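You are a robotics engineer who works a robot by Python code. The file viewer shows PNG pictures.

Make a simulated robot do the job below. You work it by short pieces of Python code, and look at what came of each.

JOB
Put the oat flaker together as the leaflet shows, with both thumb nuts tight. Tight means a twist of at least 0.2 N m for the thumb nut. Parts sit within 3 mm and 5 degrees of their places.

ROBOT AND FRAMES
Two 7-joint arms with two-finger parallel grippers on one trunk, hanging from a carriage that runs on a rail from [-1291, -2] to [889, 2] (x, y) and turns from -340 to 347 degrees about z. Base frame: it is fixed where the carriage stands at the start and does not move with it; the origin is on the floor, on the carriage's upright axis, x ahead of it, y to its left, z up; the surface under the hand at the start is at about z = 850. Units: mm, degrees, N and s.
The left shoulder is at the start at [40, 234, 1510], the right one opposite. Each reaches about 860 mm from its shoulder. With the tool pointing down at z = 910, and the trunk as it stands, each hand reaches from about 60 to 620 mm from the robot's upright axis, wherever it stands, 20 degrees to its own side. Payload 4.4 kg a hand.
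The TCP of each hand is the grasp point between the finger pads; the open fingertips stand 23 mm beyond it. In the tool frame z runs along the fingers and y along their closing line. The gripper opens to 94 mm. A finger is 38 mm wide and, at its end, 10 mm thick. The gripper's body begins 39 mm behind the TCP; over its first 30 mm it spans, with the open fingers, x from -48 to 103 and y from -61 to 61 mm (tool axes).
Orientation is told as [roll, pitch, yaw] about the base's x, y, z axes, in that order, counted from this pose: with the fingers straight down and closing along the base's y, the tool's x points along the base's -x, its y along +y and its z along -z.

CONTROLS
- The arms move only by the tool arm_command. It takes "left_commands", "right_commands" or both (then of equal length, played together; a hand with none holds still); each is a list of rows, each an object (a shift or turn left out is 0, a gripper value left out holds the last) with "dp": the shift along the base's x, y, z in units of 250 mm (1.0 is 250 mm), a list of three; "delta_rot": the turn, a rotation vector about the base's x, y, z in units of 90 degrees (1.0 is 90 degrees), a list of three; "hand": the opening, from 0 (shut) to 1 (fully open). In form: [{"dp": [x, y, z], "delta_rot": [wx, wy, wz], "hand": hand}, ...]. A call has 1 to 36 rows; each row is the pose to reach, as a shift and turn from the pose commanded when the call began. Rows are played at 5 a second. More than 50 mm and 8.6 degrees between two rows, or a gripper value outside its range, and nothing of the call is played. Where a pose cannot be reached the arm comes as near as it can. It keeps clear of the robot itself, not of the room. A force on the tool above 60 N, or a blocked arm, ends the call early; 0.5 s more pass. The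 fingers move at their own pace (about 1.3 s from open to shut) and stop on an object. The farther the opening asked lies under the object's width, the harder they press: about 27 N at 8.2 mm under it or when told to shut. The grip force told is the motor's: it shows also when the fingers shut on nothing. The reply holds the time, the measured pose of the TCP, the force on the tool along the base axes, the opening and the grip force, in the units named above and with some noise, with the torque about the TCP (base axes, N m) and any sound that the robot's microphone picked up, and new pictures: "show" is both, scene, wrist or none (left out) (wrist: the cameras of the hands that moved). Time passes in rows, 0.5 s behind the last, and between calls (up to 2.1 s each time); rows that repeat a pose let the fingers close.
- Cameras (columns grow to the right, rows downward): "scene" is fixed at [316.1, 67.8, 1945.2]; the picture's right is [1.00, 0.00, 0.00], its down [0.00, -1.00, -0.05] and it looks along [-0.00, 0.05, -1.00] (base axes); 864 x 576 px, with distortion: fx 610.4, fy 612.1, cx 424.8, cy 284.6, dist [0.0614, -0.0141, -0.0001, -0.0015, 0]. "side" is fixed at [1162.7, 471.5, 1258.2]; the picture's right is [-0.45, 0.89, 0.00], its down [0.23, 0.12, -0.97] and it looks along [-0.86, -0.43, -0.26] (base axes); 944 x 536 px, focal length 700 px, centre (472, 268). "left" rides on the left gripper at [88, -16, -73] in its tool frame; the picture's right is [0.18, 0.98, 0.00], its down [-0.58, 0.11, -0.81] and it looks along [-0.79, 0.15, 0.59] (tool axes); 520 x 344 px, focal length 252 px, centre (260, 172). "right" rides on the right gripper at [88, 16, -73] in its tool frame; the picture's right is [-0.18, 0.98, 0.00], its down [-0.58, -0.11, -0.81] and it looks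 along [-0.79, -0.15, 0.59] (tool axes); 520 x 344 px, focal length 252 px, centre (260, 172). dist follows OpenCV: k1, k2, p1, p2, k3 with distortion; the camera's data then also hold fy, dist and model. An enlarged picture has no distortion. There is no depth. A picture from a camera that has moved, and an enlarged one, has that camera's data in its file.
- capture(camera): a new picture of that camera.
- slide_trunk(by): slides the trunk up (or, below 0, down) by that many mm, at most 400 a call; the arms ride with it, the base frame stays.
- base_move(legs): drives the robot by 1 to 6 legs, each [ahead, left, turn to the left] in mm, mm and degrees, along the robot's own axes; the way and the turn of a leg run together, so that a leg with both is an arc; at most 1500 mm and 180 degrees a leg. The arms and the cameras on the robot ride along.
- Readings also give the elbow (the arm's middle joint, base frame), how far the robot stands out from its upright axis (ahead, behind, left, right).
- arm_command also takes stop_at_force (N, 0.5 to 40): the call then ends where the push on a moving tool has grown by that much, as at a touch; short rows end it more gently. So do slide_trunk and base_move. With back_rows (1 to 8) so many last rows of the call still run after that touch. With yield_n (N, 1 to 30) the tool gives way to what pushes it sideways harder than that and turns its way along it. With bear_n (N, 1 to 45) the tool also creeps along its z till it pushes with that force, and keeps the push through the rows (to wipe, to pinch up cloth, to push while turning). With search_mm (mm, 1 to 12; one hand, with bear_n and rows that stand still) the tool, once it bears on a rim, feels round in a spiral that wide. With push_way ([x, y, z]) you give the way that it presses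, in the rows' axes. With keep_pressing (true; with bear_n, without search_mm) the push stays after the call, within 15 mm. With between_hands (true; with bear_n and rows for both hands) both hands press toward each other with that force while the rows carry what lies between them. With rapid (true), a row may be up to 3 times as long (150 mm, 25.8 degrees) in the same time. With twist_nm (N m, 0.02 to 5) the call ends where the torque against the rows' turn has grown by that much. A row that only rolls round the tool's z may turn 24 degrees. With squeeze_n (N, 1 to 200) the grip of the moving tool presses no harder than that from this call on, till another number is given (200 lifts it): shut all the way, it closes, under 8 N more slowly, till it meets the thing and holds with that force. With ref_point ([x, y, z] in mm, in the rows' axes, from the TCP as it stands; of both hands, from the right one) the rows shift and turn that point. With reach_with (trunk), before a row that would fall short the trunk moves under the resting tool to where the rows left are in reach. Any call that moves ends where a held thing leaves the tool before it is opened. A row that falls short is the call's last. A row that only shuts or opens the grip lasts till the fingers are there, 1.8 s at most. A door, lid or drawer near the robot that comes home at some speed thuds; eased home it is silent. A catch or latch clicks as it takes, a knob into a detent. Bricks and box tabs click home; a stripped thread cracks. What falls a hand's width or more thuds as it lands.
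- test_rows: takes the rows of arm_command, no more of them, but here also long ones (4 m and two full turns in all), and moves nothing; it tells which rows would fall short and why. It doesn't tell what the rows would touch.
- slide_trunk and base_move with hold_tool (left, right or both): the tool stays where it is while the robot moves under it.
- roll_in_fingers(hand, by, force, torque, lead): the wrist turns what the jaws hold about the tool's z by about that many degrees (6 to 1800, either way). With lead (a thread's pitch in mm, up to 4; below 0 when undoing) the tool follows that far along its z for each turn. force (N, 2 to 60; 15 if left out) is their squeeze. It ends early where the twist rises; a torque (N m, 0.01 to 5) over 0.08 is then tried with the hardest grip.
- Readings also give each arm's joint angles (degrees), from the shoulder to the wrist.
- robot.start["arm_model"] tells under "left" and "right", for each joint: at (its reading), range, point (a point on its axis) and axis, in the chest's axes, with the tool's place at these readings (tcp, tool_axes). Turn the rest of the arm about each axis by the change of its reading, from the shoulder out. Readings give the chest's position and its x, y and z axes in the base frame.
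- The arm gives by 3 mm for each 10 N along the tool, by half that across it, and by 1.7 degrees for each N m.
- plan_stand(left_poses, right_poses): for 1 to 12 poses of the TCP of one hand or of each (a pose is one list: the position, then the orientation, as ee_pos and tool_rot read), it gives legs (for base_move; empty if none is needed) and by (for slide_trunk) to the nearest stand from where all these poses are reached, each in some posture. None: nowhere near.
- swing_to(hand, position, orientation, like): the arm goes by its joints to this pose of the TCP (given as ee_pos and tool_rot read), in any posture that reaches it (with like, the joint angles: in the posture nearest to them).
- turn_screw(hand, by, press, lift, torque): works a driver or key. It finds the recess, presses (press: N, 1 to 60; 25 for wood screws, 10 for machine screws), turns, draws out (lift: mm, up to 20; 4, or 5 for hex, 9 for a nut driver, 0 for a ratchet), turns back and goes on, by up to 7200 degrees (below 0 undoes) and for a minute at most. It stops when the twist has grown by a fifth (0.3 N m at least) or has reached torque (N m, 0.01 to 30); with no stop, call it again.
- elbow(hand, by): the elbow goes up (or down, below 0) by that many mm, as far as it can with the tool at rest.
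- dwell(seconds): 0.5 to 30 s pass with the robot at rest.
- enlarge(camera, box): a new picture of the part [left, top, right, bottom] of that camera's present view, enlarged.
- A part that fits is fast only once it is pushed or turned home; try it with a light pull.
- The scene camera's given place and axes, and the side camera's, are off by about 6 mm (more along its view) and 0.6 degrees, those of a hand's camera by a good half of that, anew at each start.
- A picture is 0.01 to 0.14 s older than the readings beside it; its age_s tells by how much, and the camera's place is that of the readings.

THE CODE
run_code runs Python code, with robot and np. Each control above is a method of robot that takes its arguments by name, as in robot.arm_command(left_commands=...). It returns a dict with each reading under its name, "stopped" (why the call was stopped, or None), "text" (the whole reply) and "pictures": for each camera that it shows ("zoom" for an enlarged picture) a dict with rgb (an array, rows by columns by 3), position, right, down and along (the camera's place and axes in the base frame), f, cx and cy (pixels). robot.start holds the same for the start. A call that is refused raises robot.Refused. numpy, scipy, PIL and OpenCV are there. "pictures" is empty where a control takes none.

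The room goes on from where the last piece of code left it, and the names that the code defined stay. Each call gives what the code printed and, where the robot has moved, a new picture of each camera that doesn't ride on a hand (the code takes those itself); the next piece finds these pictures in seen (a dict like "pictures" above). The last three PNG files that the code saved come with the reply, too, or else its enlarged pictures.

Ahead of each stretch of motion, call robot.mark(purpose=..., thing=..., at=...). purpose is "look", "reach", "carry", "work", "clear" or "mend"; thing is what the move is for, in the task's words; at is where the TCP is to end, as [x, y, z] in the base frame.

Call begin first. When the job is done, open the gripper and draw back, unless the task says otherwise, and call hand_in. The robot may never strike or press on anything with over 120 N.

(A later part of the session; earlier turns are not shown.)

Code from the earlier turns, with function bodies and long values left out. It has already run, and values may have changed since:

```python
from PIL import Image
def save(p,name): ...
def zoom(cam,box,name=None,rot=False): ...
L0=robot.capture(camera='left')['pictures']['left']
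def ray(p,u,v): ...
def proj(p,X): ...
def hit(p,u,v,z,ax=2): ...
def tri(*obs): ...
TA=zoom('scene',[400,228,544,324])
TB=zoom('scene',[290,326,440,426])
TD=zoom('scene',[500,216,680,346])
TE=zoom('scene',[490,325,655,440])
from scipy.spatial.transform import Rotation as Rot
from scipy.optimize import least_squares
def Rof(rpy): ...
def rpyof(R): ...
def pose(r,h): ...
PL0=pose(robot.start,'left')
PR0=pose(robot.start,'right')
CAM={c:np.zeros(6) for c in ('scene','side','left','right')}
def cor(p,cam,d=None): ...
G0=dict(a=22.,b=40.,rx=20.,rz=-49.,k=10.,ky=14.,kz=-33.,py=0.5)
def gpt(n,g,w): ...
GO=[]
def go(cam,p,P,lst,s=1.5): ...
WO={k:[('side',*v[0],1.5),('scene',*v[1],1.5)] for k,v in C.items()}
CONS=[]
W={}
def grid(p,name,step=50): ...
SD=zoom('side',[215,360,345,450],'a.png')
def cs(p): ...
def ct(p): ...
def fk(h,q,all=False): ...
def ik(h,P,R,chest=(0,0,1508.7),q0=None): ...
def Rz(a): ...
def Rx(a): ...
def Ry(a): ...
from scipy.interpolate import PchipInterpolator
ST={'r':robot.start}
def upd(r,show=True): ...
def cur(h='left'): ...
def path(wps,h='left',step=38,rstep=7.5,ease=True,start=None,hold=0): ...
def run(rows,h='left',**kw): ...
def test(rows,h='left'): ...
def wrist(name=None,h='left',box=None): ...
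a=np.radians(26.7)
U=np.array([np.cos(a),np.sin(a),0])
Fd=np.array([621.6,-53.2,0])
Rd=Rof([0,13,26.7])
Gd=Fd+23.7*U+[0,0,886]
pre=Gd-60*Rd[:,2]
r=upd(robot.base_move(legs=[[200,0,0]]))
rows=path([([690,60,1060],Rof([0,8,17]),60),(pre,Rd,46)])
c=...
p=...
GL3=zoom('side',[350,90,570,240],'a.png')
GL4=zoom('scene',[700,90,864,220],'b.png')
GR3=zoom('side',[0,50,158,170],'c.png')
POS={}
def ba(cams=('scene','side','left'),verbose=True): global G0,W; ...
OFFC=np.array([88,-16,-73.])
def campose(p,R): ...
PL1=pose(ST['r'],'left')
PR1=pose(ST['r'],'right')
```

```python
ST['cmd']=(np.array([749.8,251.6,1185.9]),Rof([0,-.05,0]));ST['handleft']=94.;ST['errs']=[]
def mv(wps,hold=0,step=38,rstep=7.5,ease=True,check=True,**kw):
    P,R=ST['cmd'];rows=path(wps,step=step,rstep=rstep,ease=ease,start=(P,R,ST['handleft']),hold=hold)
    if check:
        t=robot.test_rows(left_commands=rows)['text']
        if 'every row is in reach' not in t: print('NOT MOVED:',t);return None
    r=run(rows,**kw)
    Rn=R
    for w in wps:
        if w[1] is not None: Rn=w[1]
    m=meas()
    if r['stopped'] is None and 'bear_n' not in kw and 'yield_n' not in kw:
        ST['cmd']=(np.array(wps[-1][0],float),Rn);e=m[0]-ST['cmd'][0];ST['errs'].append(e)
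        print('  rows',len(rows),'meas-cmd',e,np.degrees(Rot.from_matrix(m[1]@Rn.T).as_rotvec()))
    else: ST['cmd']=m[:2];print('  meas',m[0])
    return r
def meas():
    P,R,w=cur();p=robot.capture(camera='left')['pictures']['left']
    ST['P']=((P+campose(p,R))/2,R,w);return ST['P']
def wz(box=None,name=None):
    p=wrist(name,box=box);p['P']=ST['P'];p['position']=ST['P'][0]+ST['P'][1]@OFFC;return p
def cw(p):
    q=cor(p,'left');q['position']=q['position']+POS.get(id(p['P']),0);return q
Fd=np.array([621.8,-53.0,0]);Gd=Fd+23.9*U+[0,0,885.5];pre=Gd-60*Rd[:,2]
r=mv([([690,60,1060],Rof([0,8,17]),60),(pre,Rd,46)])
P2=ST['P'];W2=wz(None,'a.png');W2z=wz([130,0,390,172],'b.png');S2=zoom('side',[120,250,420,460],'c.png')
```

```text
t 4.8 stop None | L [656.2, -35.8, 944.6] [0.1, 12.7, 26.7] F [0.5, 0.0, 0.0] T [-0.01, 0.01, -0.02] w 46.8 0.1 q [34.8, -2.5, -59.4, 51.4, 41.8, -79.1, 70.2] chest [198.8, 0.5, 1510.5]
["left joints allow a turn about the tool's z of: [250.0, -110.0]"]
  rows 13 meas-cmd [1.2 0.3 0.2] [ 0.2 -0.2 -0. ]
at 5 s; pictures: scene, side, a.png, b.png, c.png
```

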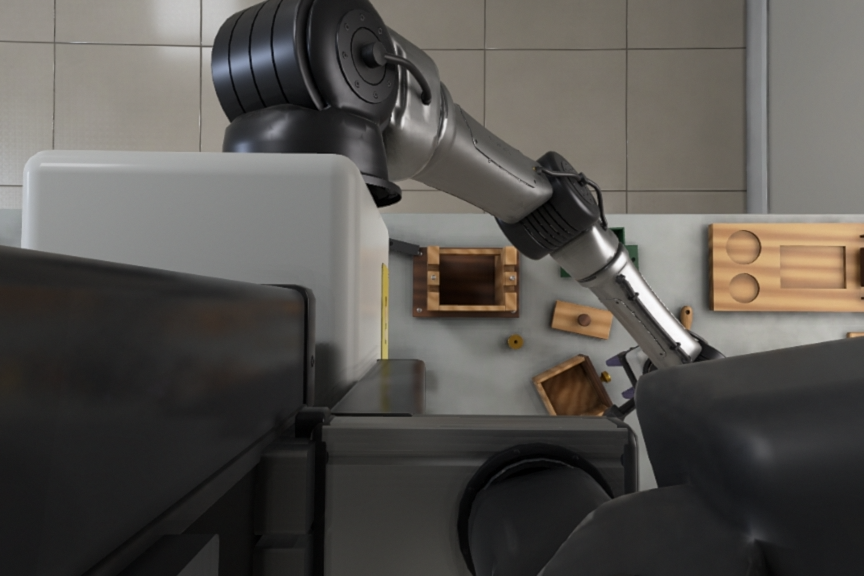

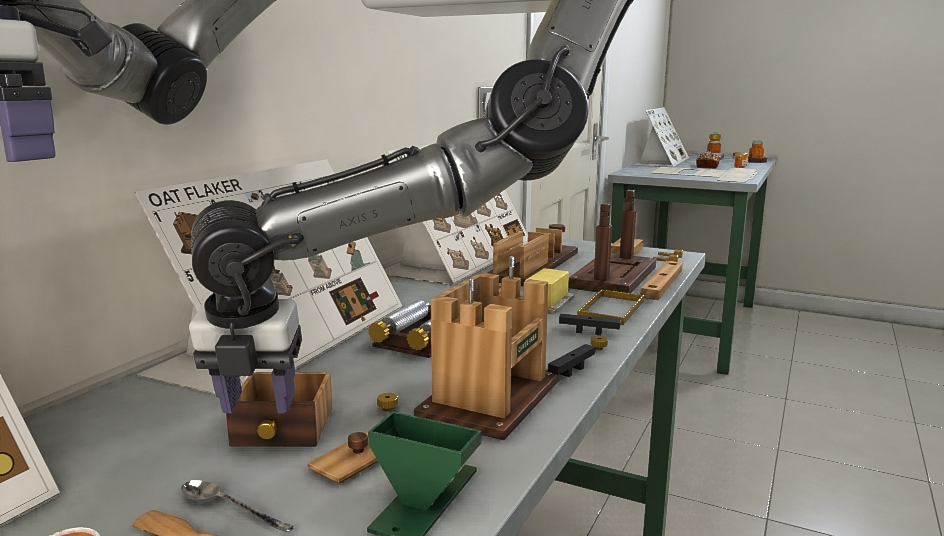

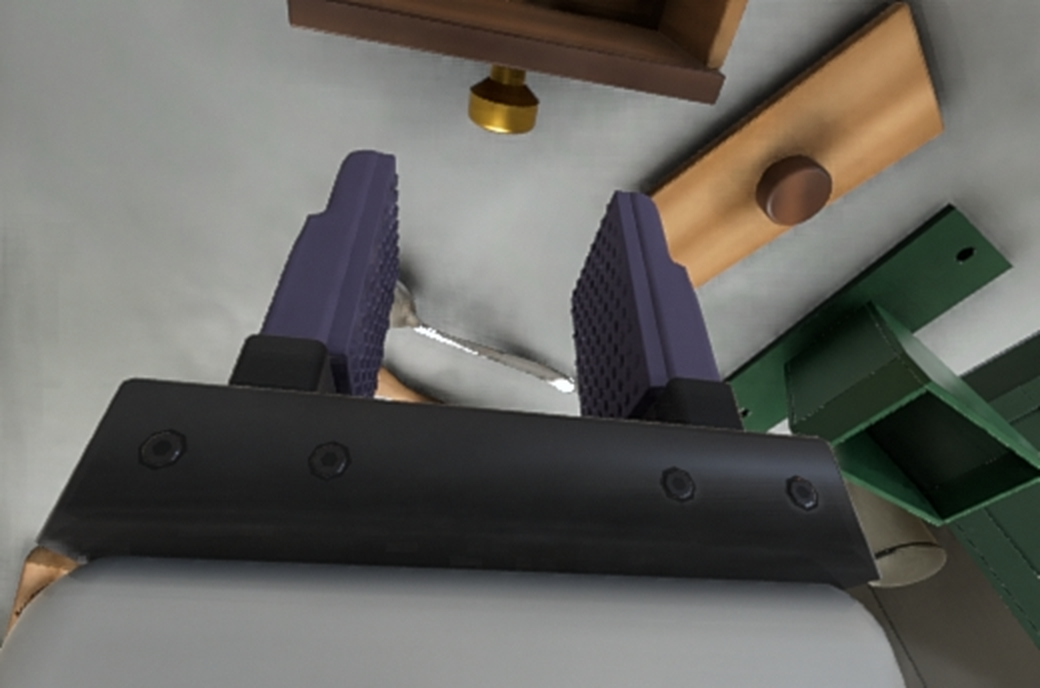

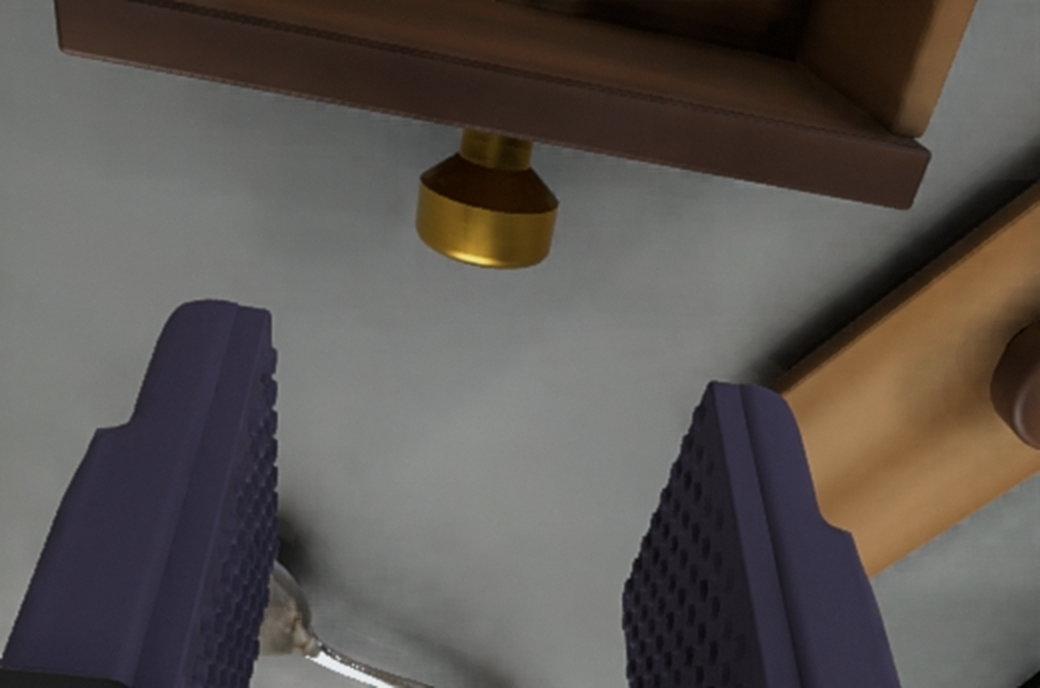

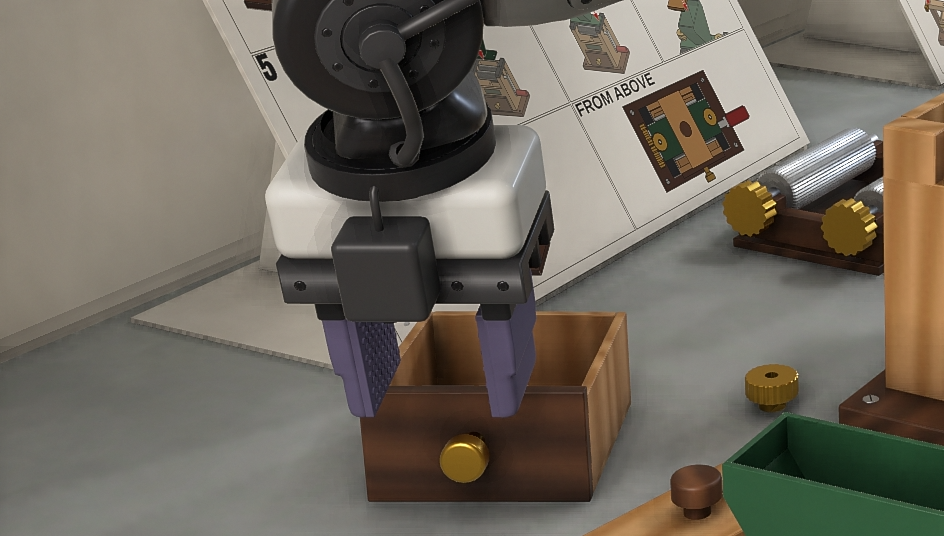

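```python
def h2(lst): return [(n,u/2,v/2) for n,u,v in lst]
go('left',W2,P2,h2([(('rail',1,-1,'b'),161,449),(('rail',1,-1,'a'),328,460),(('rail',1,1,'a'),678,484),(('rail',1,1,'b'),801,493)]),.8)
go('left',W2z,P2,h2([(('tip',1,-1),270,311),(('tip',1,1),711,383)]),1.5)
go('side',S2,P2,[(('rail',-1,-1,'b'),300,286),(('rail',-1,1,'a'),457,286),(('rail',-1,1,'b'),502,286)],1.2)
WO['dr f1']=[('side',SD,146,262,2),('scene',TE,647,421,2),('left',W2z,31,26,1.5)]
WO['dr f2']=[('side',SD,676,263,2),('scene',TE,513,155,2),('left',W2z,454,104,1.5)]
WO['hop hole-']=[('scene',TD,326,206,1.5),('left',W2,965/2,255/2,.6)]
WO['hop hole+'].append(('left',W2,744/2,412/2,1))
WO['lid knob'].append(('left',W2,797/2,192/2,1))
del WO['dr b2']
CONS.append(lambda w:[(w['hop hole+'][2]-w['hop hole-'][2])/.3])
ba();print(POS[id(P2)],P2[0],ST['cmd'][0])
```

```text
side ('tip', -1, -1) [ 5.7 -0.2]
cost 21.9 264
scene [6.5, 0.32, 1.51, -0.46, -0.04, -0.3]
side [0.22, -0.7, -0.54, -0.3, 0.08, -0.08]
left [5.26, 2.14, 3.97, -0.11, -0.03, 0.03]
{'a': 21.6, 'b': 39.4, 'rx': 26.4, 'rz': -48.5, 'k': 10.0, 'ky': 15.3, 'kz': -33.0, 'py': 1.0}
stud+ [ 454.7  115.6 1028.6]
stud- [ 334.7  115.1 1028.7]
scr+- [478.2  65.4 863.8]
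scr-+ [312.5 165.4 863.8]
base++ [489.8 177.1 861.2]
base+- [489.7  54.3 861.6]
top++ [463.5 165.3 999. ]
top+- [463.6  66.1 999.1]
top-w++ [343.6 165.1 999.9]
capA hole [261.8 181.9 874.3]
capB hole [ 95.5 155.3 874.3]
nutB [157.7 190.4 866.9]
nutA [482.5  11.3 866.8]
hop hole+ [692.1 157.9 855. ]
hop top++ [652.9 205.9 925.9]
hop top+- [658.4 106.7 925.7]
hop top-+ [606.2 203.4 925.7]
hop top-- [610.6 104.4 925.5]
lid knob [599.7  49.8 877.9]
lid+- [645.6  16.7 859.7]
lid++ [654.5  65.1 860.8]
dr f1 [644.2 -97.9 903.5]
dr f2 [599.   -9.1 903.2]
dr b1 [ 557.5 -141.1  899.6]
dr knob [639.3 -44.9 881.6]
gear back [ 323.2 -112.1  880.1]
gear front [323.  -41.8 880.2]
hop hole- [572.5 152.2 855. ]
[0.2 0.1 0.6] [656.4 -35.9 944.1] [655.2 -36.2 944. ]
at 5 s; pictures: none, as the robot has not moved
```

```python
def fix(d): ST['cmd']=(ST['cmd'][0]+np.array(d,float),ST['cmd'][1])
fix([1.1,.3,.3])
Fd=np.array([621.6,-53.5,0]);Gd=Fd+23.7*U+[0,0,884.5]
def grip(w,n=1,**kw):
    rows=[{'dp':[0,0,0],'delta_rot':[0,0,0],'hand':w/94}]*n
    r=run(rows,**kw);meas();return r
r=mv([(Gd,Rd,36)],step=25)
r=grip(0)
W3=wz([130,60,390,232],'a.png');S3=zoom('side',[190,340,380,470],'b.png')
```

```text
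t 6.3 stop None | L [642.9, -43.9, 884.0] [0.2, 12.9, 26.9] F [-0.2, 0.7, -0.6] T [0.01, 0.0, -0.02] w 36.0 0.0 q [35.3, -10.6, -58.8, 29.6, 41.4, -66.6, 62.1] chest [198.8, 0.5, 1510.5]
["left joints allow a turn about the tool's z of: [240.0, -110.0]"]
  rows 5 meas-cmd [ 0.3 -1.6 -1.2] [ 0.2 -0.   0.2]
t 7.3 stop None | L [642.8, -43.8, 883.9] [0.2, 12.9, 26.9] F [0.6, -0.4, -1.1] T [-0.01, 0.02, 0.03] w 19.1 26.5 q [35.3, -10.6, -58.8, 29.7, 41.4, -66.6, 62.1] chest [198.8, 0.5, 1510.5]
["left joints allow a turn about the tool's z of: [240.0, -110.0]"]
at 7 s; pictures: scene, side, a.png, b.png
```

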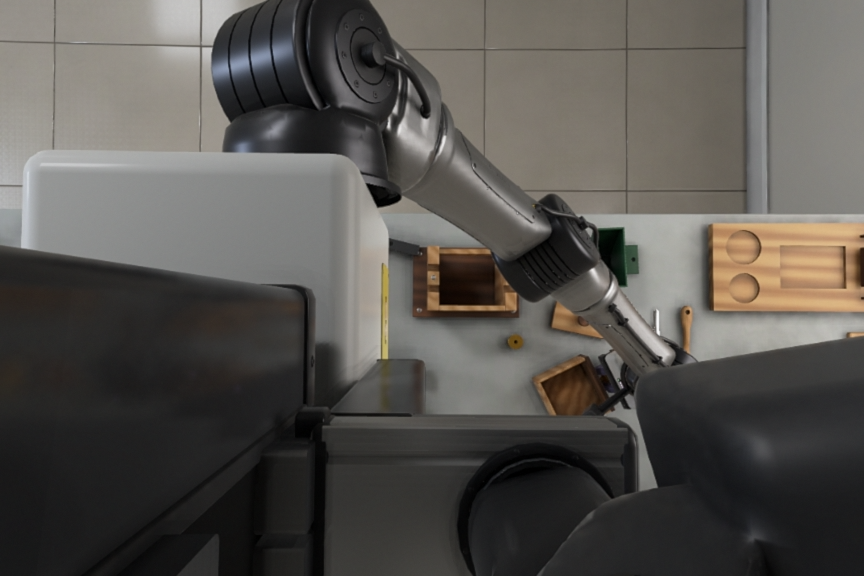

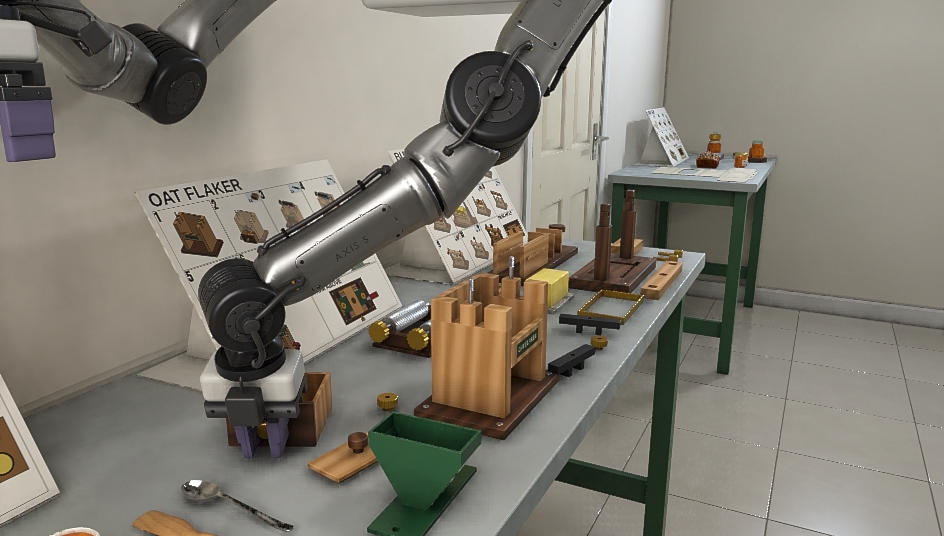

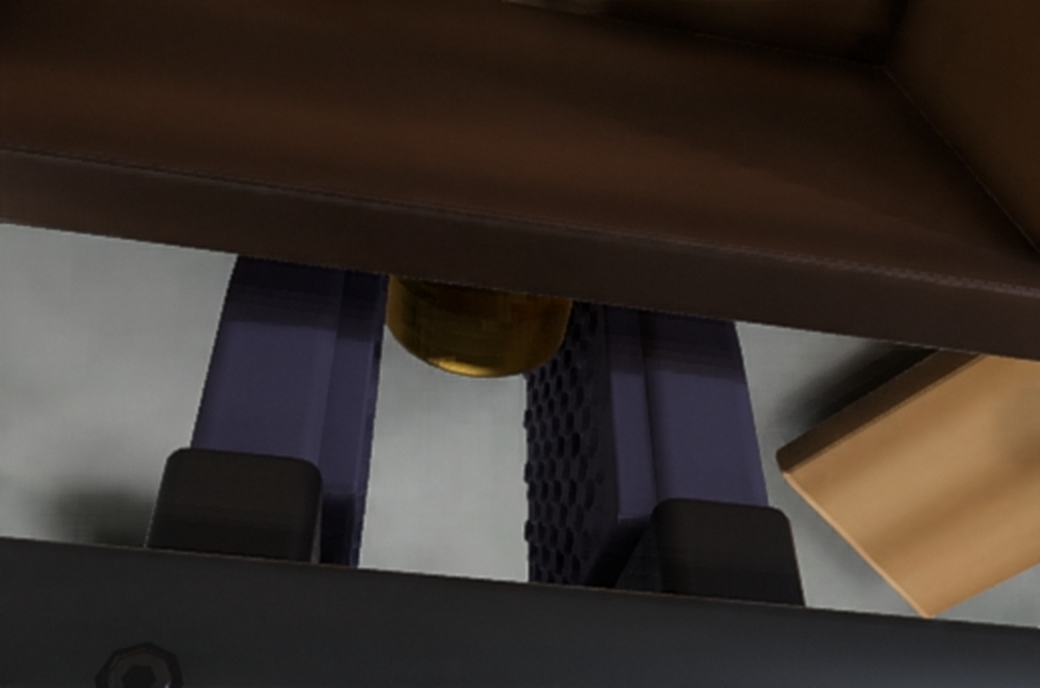

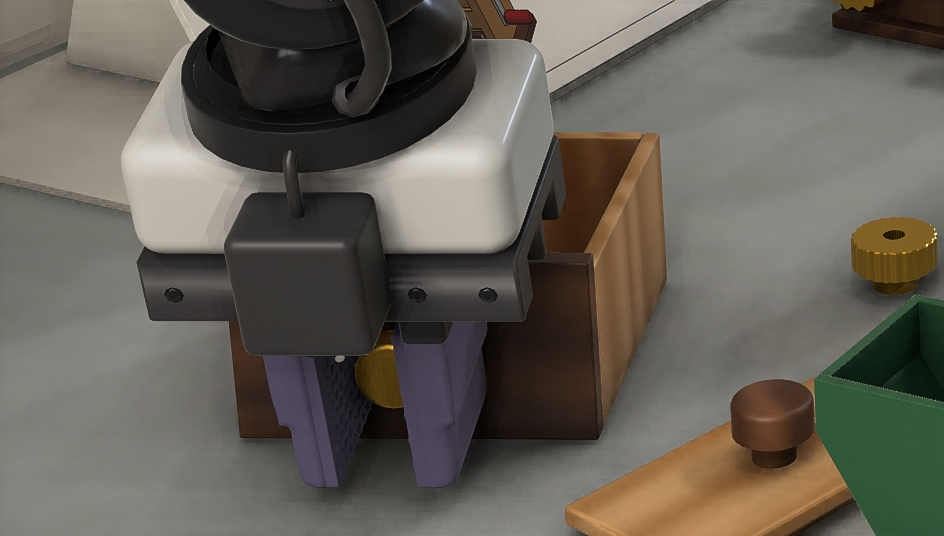

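```python
W3f=wz(None,'c.png')
robot.mark(purpose='carry',thing='drawer',at=[395,194,899])
r=mv([([642,-36,935],Rd,None),([640,10,985],Rof([0,13,36]),None)],step=30)
W4=wz(None,'a.png');S4=zoom('side',[200,220,420,380],'b.png')
```

```text
t 9.1 stop None | L [638.6, 10.5, 985.2] [0.0, 12.9, 36.1] F [0.5, 0.1, -0.8] T [0.02, -0.05, -0.03] w 19.1 26.9 q [30.2, 8.2, -55.8, 73.2, 42.0, -87.2, 83.4] chest [198.5, -0.5, 1510.0]
["left joints allow a turn about the tool's z of: [270.0, -110.0]"]
  rows 6 meas-cmd [-1.5  1.   0.4] [ 0.1 -0.1  0.1]
at 9 s; pictures: scene, side, c.png, a.png, b.png
```

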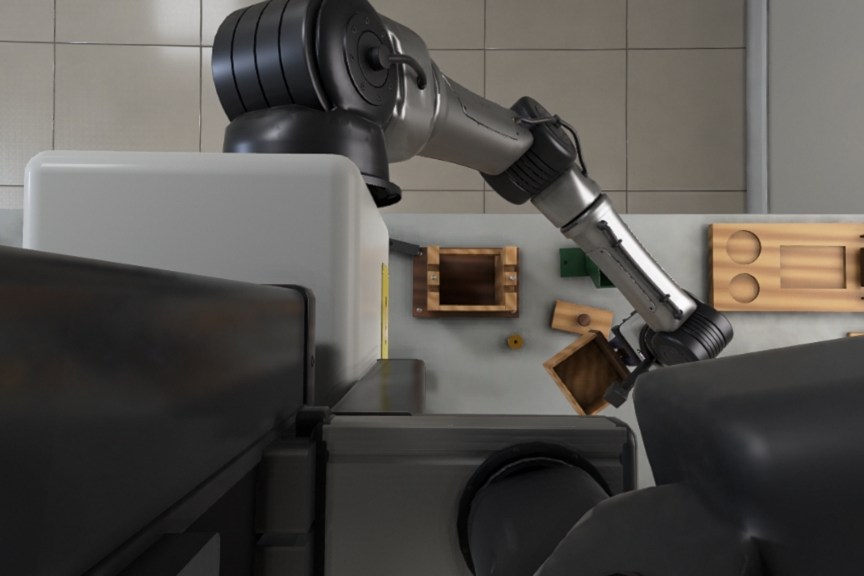

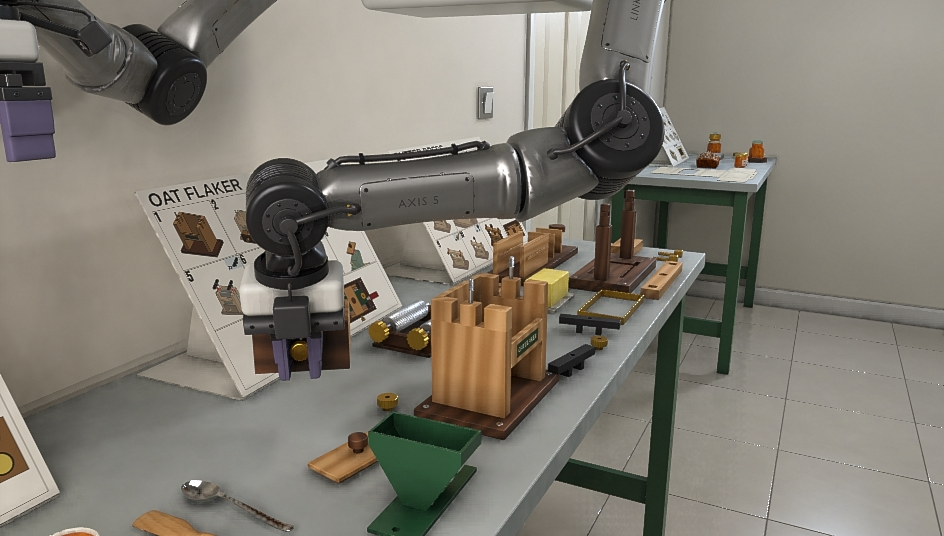

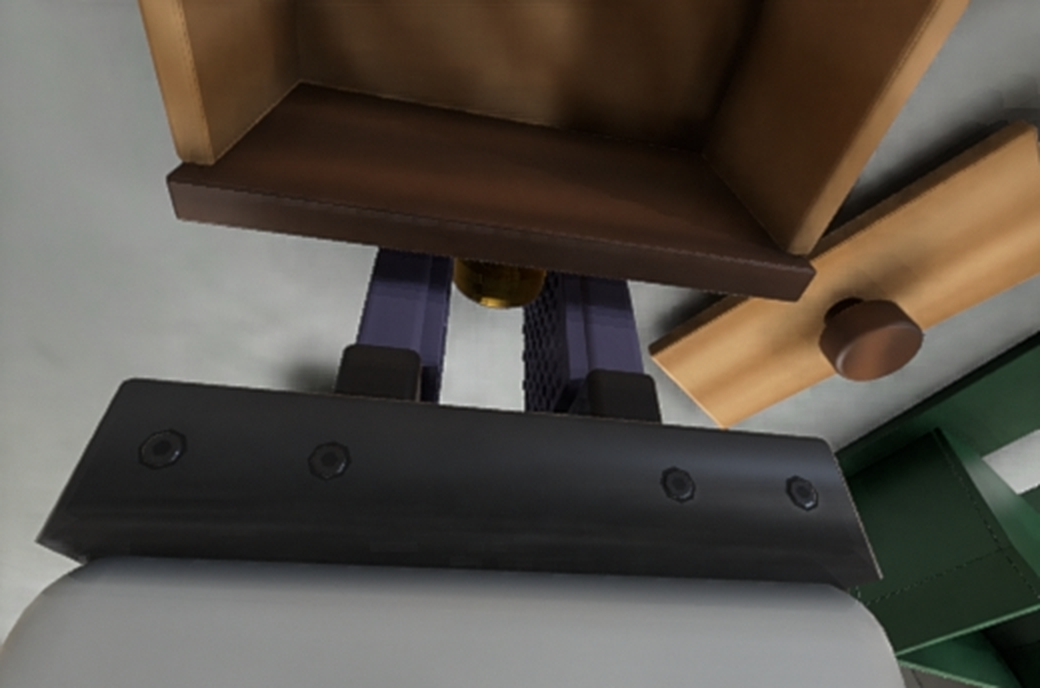

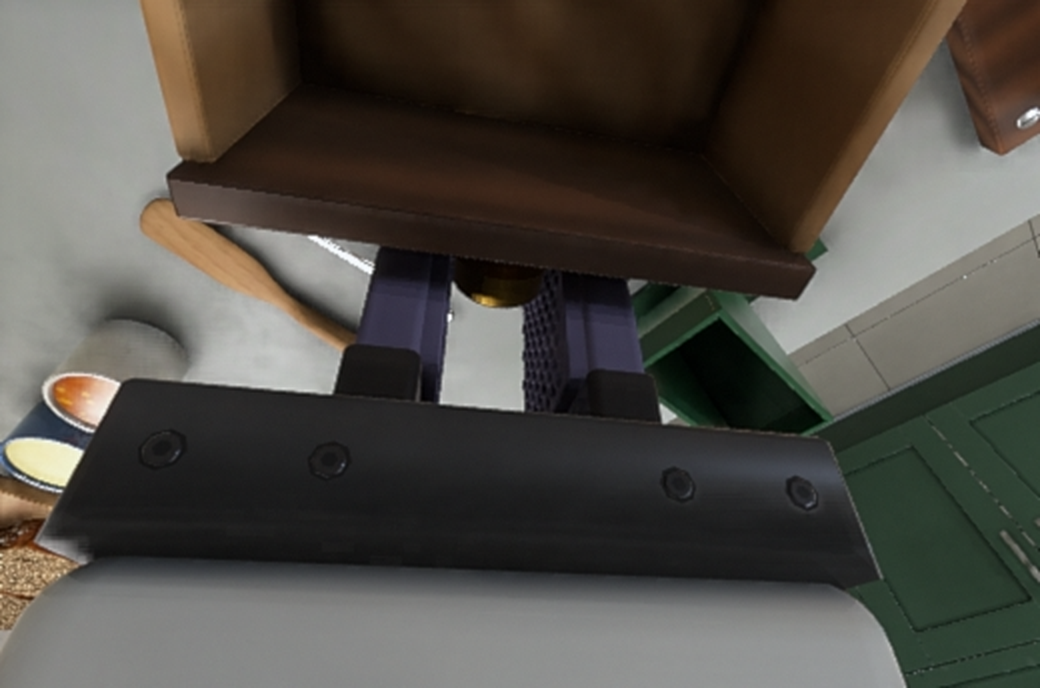

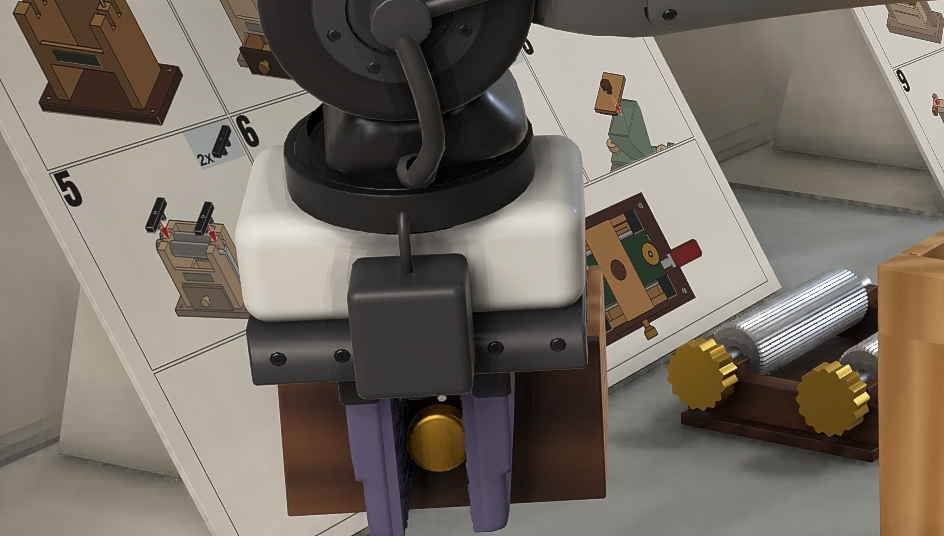

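```python
r=mv([([635,130,1000],Rof([0,13,58]),None),([600,275,1000],Rof([0,13,85]),None),([535,322,975],Rof([0,13,90]),None),([495,322,903],Rof([0,13,90]),None)])
if r and r['stopped'] is None:
    c0=np.array(r['chest position']);r=upd(robot.base_move(legs=[[-100,0,0]]));m=meas();print(m[0],np.array(r['chest position'])-c0)
    ST['cmd']=((m[0]+ST['cmd'][0]+[-100,0,0])/2,ST['cmd'][1])
    P5=ST['P'];T5=zoom('scene',[400,150,560,290],'a.png');S5=zoom('side',[480,300,720,450],'b.png');W5=wz(None,'c.png')
```

```text
t 12.3 stop None | L [493.6, 321.2, 900.8] [0.0, 13.0, 90.0] F [-0.3, 0.1, -1.0] T [0.09, 0.02, 0.03] w 19.0 27.1 q [-7.9, 39.7, -28.0, 91.9, 45.8, -62.0, 108.8] chest [198.8, 0.0, 1509.2]
["left joints allow a turn about the tool's z of: [360.0, -120.0]"]
  rows 14 meas-cmd [-1.4 -0.4 -2.5] [0. 0. 0.]
t 13.7 stop None | L [394.3, 321.6, 902.5] [0.1, 13.0, 90.0] F [-0.6, 0.5, -0.5] T [0.06, 0.02, 0.0] w 19.0 26.7 q [-8.0, 39.8, -28.0, 92.0, 45.9, -62.1, 108.8] chest [99.3, 0.2, 1508.8]
[394.1 321.4 901.2] [-99.5   0.2  -0.4]
at 14 s; pictures: scene, side, a.png, b.png, c.png
```

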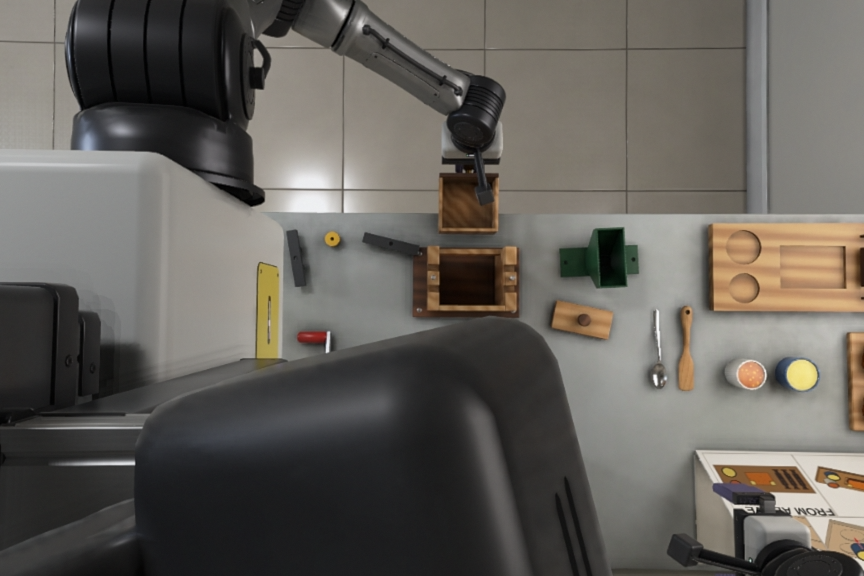

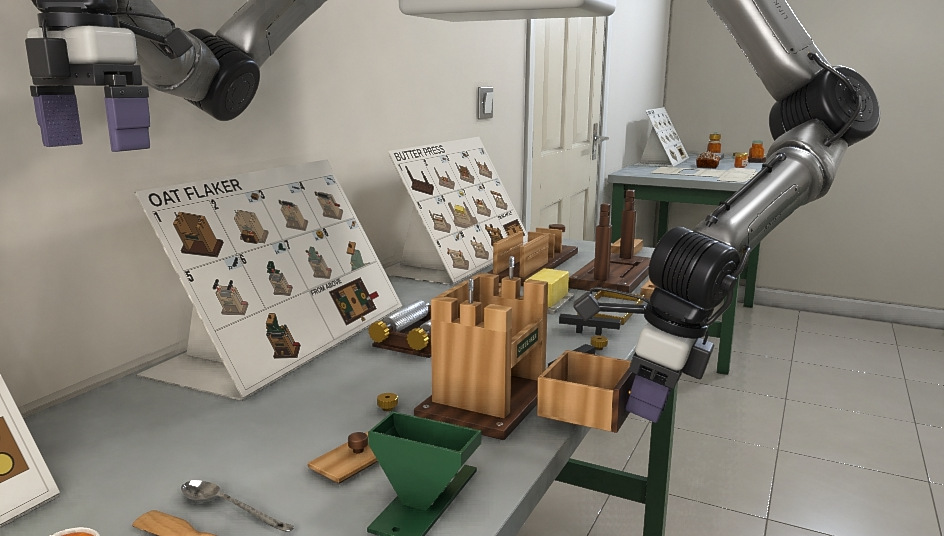

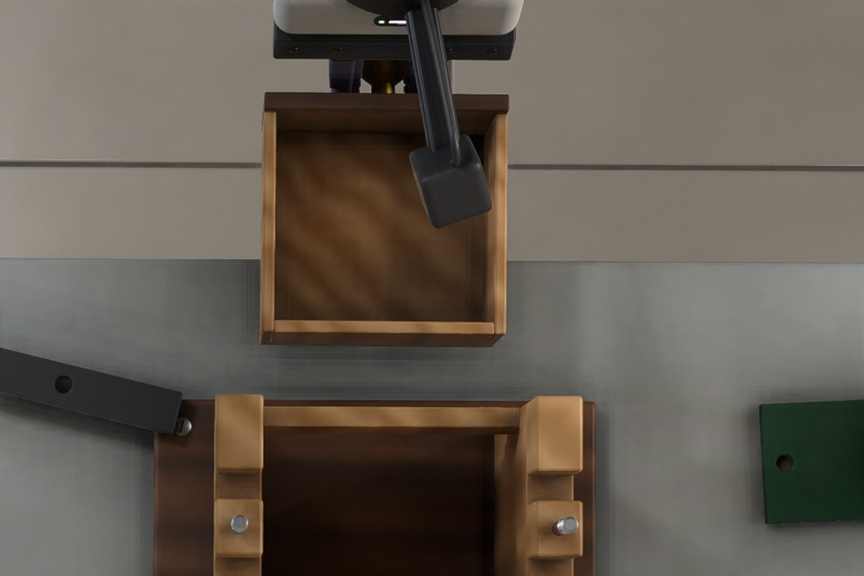

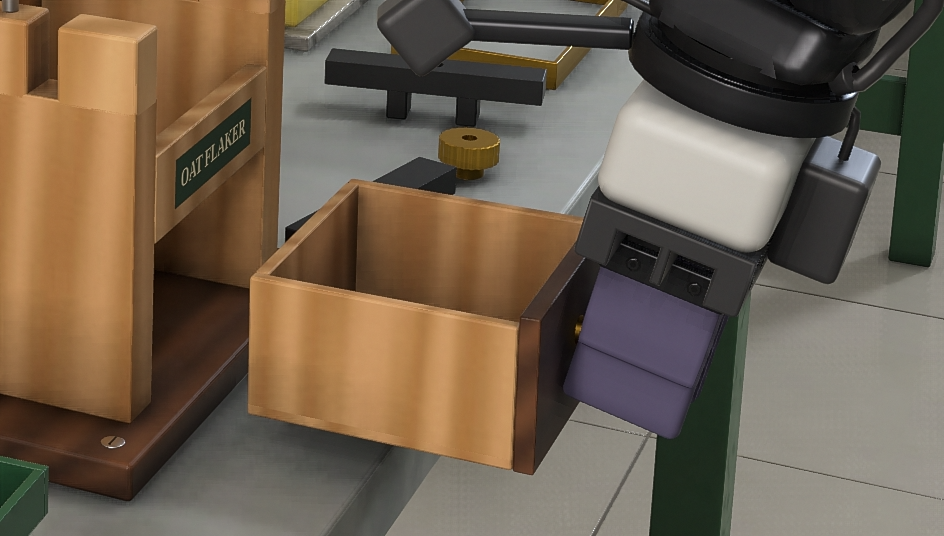

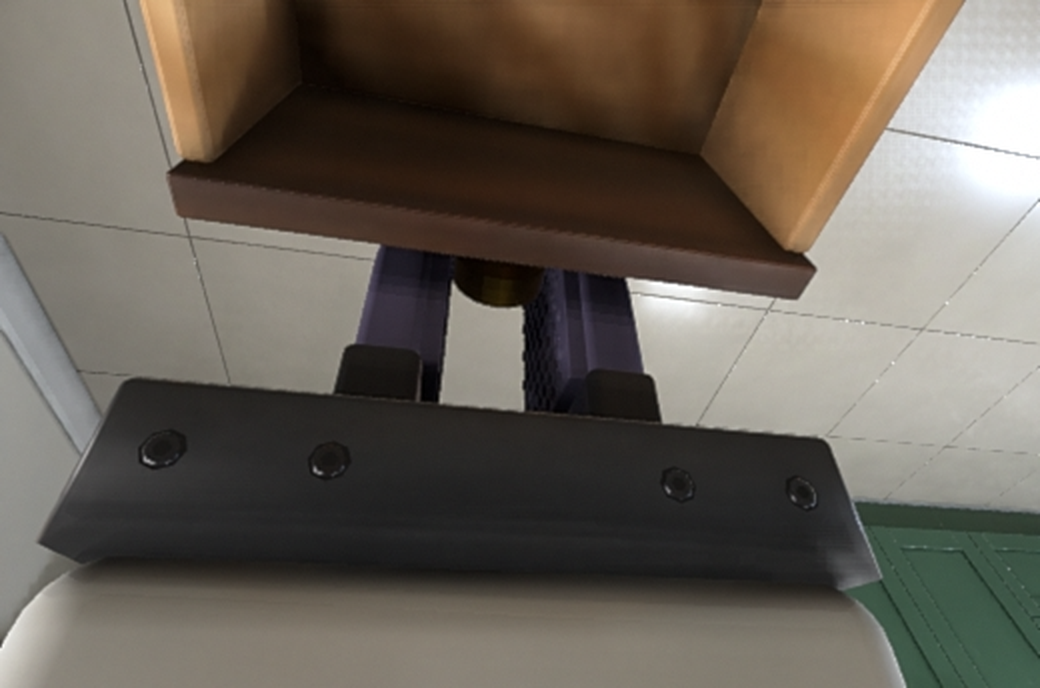

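```python
def t2(S,s,T,t): return tri((cs(S),*s),(ct(T),*t))
print('back top +x',*t2(S5,(249,277),T5,(505,334)));print('back top -x',*t2(S5,(352,181),T5,(260,331)));print('back bot +x',*t2(S5,(249,413),T5,(492,346)));print('front top +x',*t2(S5,(539,320),T5,(509,96)))
print('front bottom',hit(cs(S5),534,474,444,0),hit(cs(S5),514,468,444,0),hit(cs(S5),519,323,444,0))
print('walls',[hit(ct(T5),u,v,999.3) for u,v in [(215,395),(263,395),(537,397),(583,397)]])
print('floor at wall',hit(cs(S5),132,421,463.6,0),hit(cs(S5),151,404,165.2,1),'lintel',hit(cs(S5),155,245,165.2,1),hit(cs(S5),264,150,165.2,1))
print(ST['cmd'][0],np.array(ST['errs']))
```

```text
back top +x [444.4 199.  916. ] [0.3, 0.3]
back top -x [344.3 199.9 914.1] [0.2, 0.2]
back bot +x [444.6 200.3 866.9] [0.1, 0.1]
front top +x [445.1 296.1 921.4] [0.0, 0.0]
front bottom [444.  297.2 867.7] [444.  290.7 868.2] [444.  289.5 918.5]
walls [array([325.7, 164.9, 999.3]), array([343.7, 165. , 999.3]), array([446.5, 164.9, 999.3]), array([463.7, 165.1, 999.3])]
floor at wall [463.6 165.7 864.7] [446.4 165.2 863. ] lintel [445.4 165.2 921.2] [344.4 165.2 920.1]
[394.6 321.7 902.1] [[ 1.2  0.3  0.2]
 [ 0.3 -1.6 -1.2]
 [-1.5  1.   0.4]
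 [-1.4 -0.4 -2.5]]
at 14 s; pictures: none, as the robot has not moved
```

```python
P,R=ST['cmd']
robot.mark(purpose='carry',thing='drawer',at=(P+[.7,-126,-2.5]).tolist())
r=mv([(P+[.7,-25,-1.8],R,None),(P+[.7,-80,-2.2],R,None),(P+[.7,-129,-2.8],R,None)],step=12,stop_at_force=8)
T6=zoom('scene',[400,200,560,320],'a.png');S6=zoom('side',[440,280,680,440],'b.png');W6=wz(None,'c.png')
```

```text
t 19.2 stop None | L [394.9, 196.2, 899.9] [0.0, 12.9, 90.1] F [-0.4, 3.6, 1.9] T [0.04, 0.0, 0.03] w 18.4 26.7 q [-5.2, 27.7, -34.3, 95.3, 31.5, -68.5, 120.4] chest [99.0, 0.7, 1508.5]
["left joints allow a turn about the tool's z of: [360.0, -90.0]"]
  rows 13 meas-cmd [-0.3  3.   0.6] [0.1 0.  0.1]
at 19 s; pictures: scene, side, a.png, b.png, c.png
```

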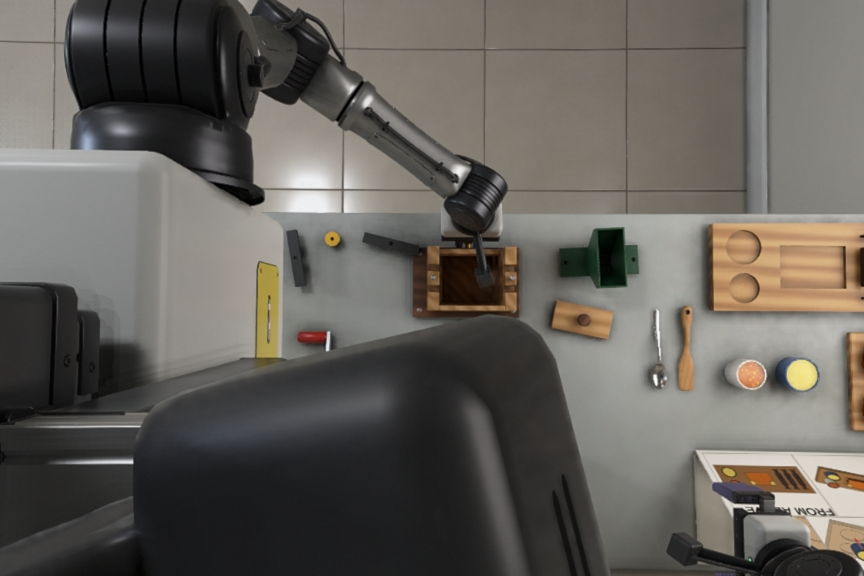

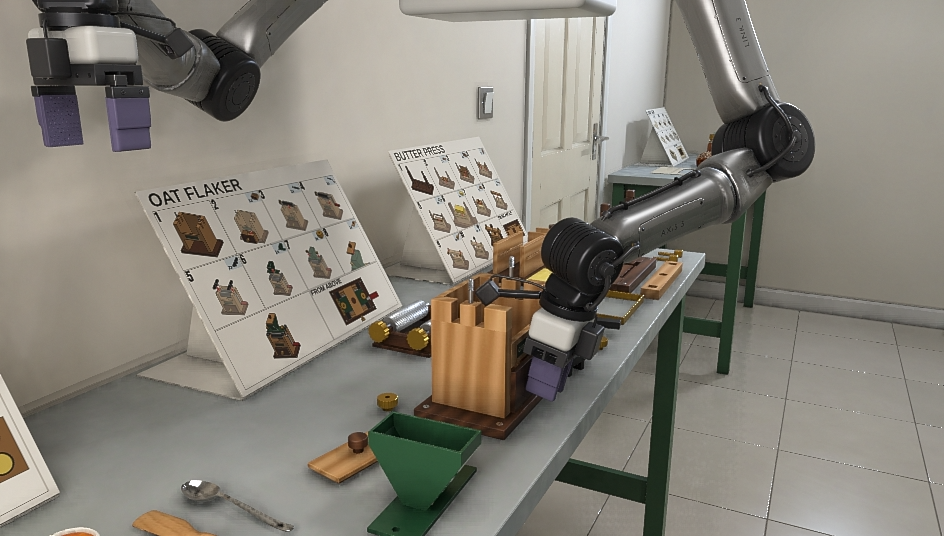

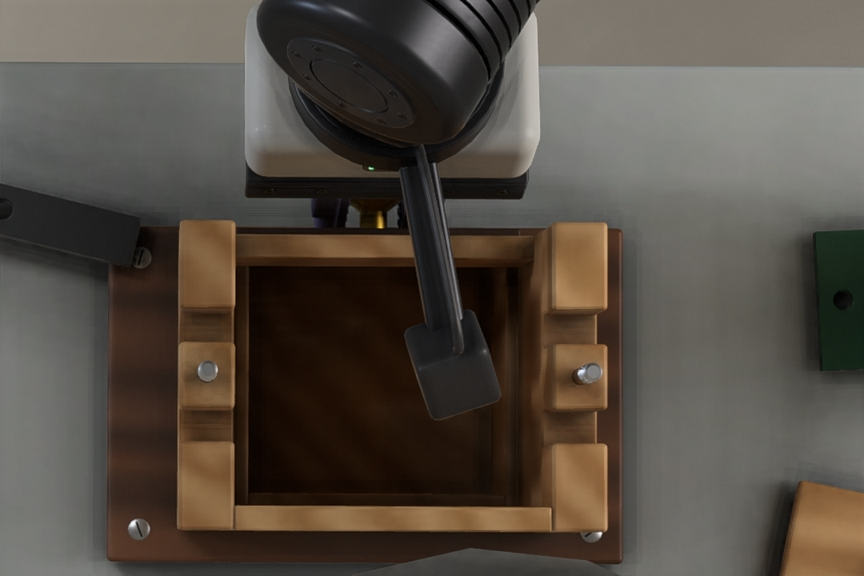

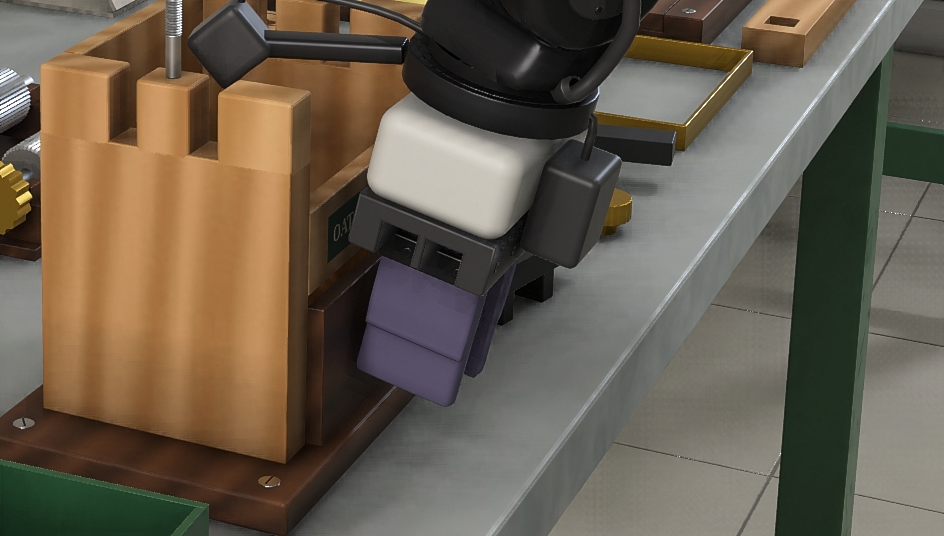

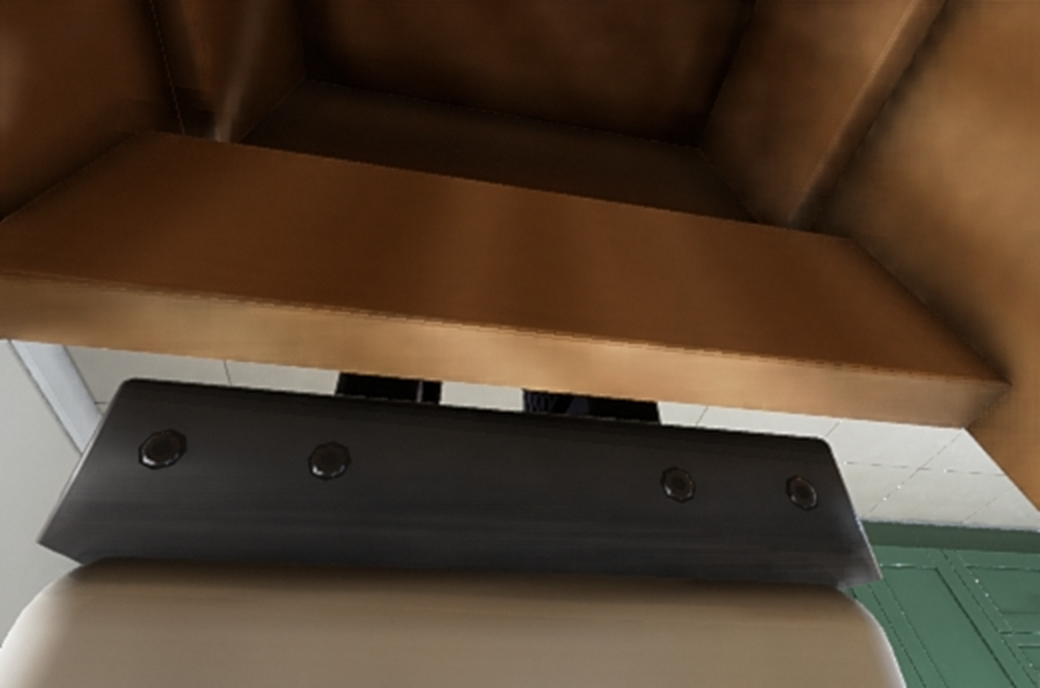

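```python
print('drawer front',hit(cs(S6),324,310,445,0),hit(cs(S6),321,446,445,0))
for n,(u,v,z) in {'b shaftL':(260,502,880.2),'b shaftR':(738,506,880.2),'b L':(327,503,895),'b R':(666,505,895),'b top':(500,451,880.2),'b bot':(500,557,880.2),'f shaftL':(222,267,880.2),'f shaftR':(738,271,880.2),'f L':(329,269,895),'f R':(667,271,895),'f top':(500,217,880.2),'f bot':(500,322,880.2),'arm0':(207,289,886),'arm1':(222,33,866),'handle':(41,65,860),'gear in':(739,506,896),'gear out':(776,506,896)}.items(): print(n,hit(ct(TB),u,v,z))
print([hit(ct(TA),u,v,999.3).round(1) for u,v in [(200,221),(200,261),(200,342),(200,384),(660,222),(660,263),(660,345),(660,387),(234,300),(630,300)]])
def boxpts(lo,hi,d=4):
    ax=[np.linspace(l,h,max(2,int((h-l)/d)+1)) for l,h in zip(lo,hi)]
    g=np.stack(np.meshgrid(*ax,indexing='ij'),-1).reshape(-1,3)
    return g[(np.isclose(g,lo)|np.isclose(g,hi)).any(1)]
def gparts(w):
    o={}
    for s in(-1,1):
        for n,(t,z0,z1,xx) in {'tip':(10.5,1,23,19),'fing':(14,-27,1,19),'kn':(15.5,-39,-27,20)}.items():
            y=sorted([s*w/2,s*(w/2+t)]);o[n+str(s)]=boxpts([-xx,y[0],z0],[xx,y[1],z1],3)
    o['rail']=boxpts([-26.5,-48,-95],[26.5,48,-39]);o['box']=boxpts([-48,-17,-88],[-25,17,-47]);o['cam']=boxpts([70,-34,-96],[112,2,-54]);o['stalk']=boxpts([35,-22,-110],[88,0,-75]);o['wrist']=boxpts([-48,-48,-210],[48,48,-96],8)
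    return o
OB={'table':([-900,-380,800],[1200,240,850.5]),'base':([300,54,850],[490,177,863.5]),'wall-':([325.7,66,863],[343.7,165.2,999.5]),'wall+':([446.2,66,863],[463.7,165.2,999.5]),'back':([343,66,863],[447,74,999.5]),'front':([343,157,863],[447,165.2,953.5]),'drawer':([344,74,863],[446,171,917]),'knob':([385,171,884],[405,191,904]),
'stud-':([331.7,112,999],[337.7,118.3,1029]),'stud+':([451.7,112.5,999],[457.7,118.7,1029]),'hopper':([604,104,850],[660,207,926]),'hopplate':([560,127,850],[704,185,856]),'lid':([545,15,850],[656,85,879]),'rack':([186,-128,850],[314,-20,857]),'post-':([188,-130,850],[202,-20,885]),'post+':([300,-130,850],[313,-20,885]),'capA':([211,160,850],[313,204,875]),'capB':([78,104,850],[113,207,875]),'nutB':([144,177,850],[171,204,867]),'nutA':([469,-2,850],[496,25,867]),'butter':([-105,10,850],[35,85,895]),'frame':([-130,115,850],[38,205,866])}
def clear(P,R,w,skip=()):
    best=[]
    for n,p in gparts(w).items():
        X=P+p@R.T
        for k,(lo,hi) in OB.items():
            if k in skip: continue
            q=np.maximum(np.array(lo)-X,X-np.array(hi));d=(np.linalg.norm(np.maximum(q,0),axis=1)+np.minimum(q.max(1),0)).min();best.append((round(float(d),1),n,k))
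    return sorted(best)[:2]
def chk(wps,skip=(),thr=12,start=None,**kw):
    P,R=ST['cmd'] if start is None else start[:2];w=ST['handleft'] if start is None else start[2];rows=path(wps,start=(P,R,w),**kw)
    for i,r in enumerate(rows):
        p=P+250*np.array(r['dp']);c=clear(p,Rot.from_rotvec(np.array(r['delta_rot'])*np.pi/2).as_matrix()@R,max(r.get('hand',w/94)*94,ST.get('held',0)),skip)
        if c[0][0]<thr: print(i,p,c)
    print('checked',len(rows))
wp=[([395.3,212,960],Rof([0,12,90]),46),([335,222,1035],Rof([0,8,68]),None),([255,130,1045],Rof([0,3,38]),None),([250.5,-70,1000],Rof([0,0,6]),None),([250.5,-111.5,945],Rof([0,0,0]),None)]
chk(wp,skip=('knob',),start=(ST['cmd'][0]+[0,3,0],ST['cmd'][1],40))
```

```text
drawer front [445. 171. 917.] [445.  170.9 863.5]
b shaftL [ 169.  -112.2  880.2]
b shaftR [ 312.  -112.4  880.2]
b L [ 190.9 -109.9  895. ]
b R [ 290.9 -109.8  895. ]
b top [240.7 -96.6 880.2]
b bot [ 241.  -128.   880.2]
f shaftL [156.8 -42.3 880.2]
f shaftR [311.5 -42.5 880.2]
f L [190.7 -41.2 895. ]
f R [290.7 -41.1 895. ]
f top [240.  -26.9 880.2]
f bot [240.3 -58.2 880.2]
arm0 [153.3 -48.3 886. ]
arm1 [153.6  27.2 866. ]
handle [ 97.4  16.8 860. ]
gear in [ 312.4 -109.8  896. ]
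gear out [ 323.3 -109.7  896. ]
[array([335. , 136. , 999.3]), array([335.1, 125.6, 999.3]), array([335.2, 104.7, 999.3]), array([335.3,  93.9, 999.3]), array([453.7, 136.5, 999.3]), array([453.7, 125.9, 999.3]), array([453.8, 104.7, 999.3]), array([453.8,  93.9, 999.3]), array([343.9, 115.6, 999.3]), array([446. , 116.3, 999.3])]
0 [395.3 201.3 918.1] [(6.7, 'tip-1', 'drawer'), (6.7, 'tip1', 'drawer')]
checked 20
at 19 s; pictures: none, as the robot has not moved
```

```python
OB['post-']=([177,-130,850],[190,-22,885]);OB['post+']=([293,-130,850],[306,-22,885]);OB['rack']=([174,-128,850],[312,-22,857])
robot.mark(purpose='clear',thing='drawer',at=[395,212,960])
r=grip(46);print(ST['P'][0],ST['cmd'][0])
S7=zoom('side',[440,280,680,440],'b.png')
```

```text
t 21.0 stop None | L [394.9, 196.3, 899.9] [0.1, 13.1, 89.9] F [0.1, 0.1, 0.4] T [-0.02, 0.02, 0.01] w 46.0 0.0 q [-5.2, 27.9, -34.2, 95.4, 31.9, -68.4, 120.2] chest [99.0, 0.3, 1508.4]
["left joints allow a turn about the tool's z of: [360.0, -90.0]"]
[394.4 196.2 900. ] [395.3 192.7 899.3]
at 21 s; pictures: scene, side, b.png
```

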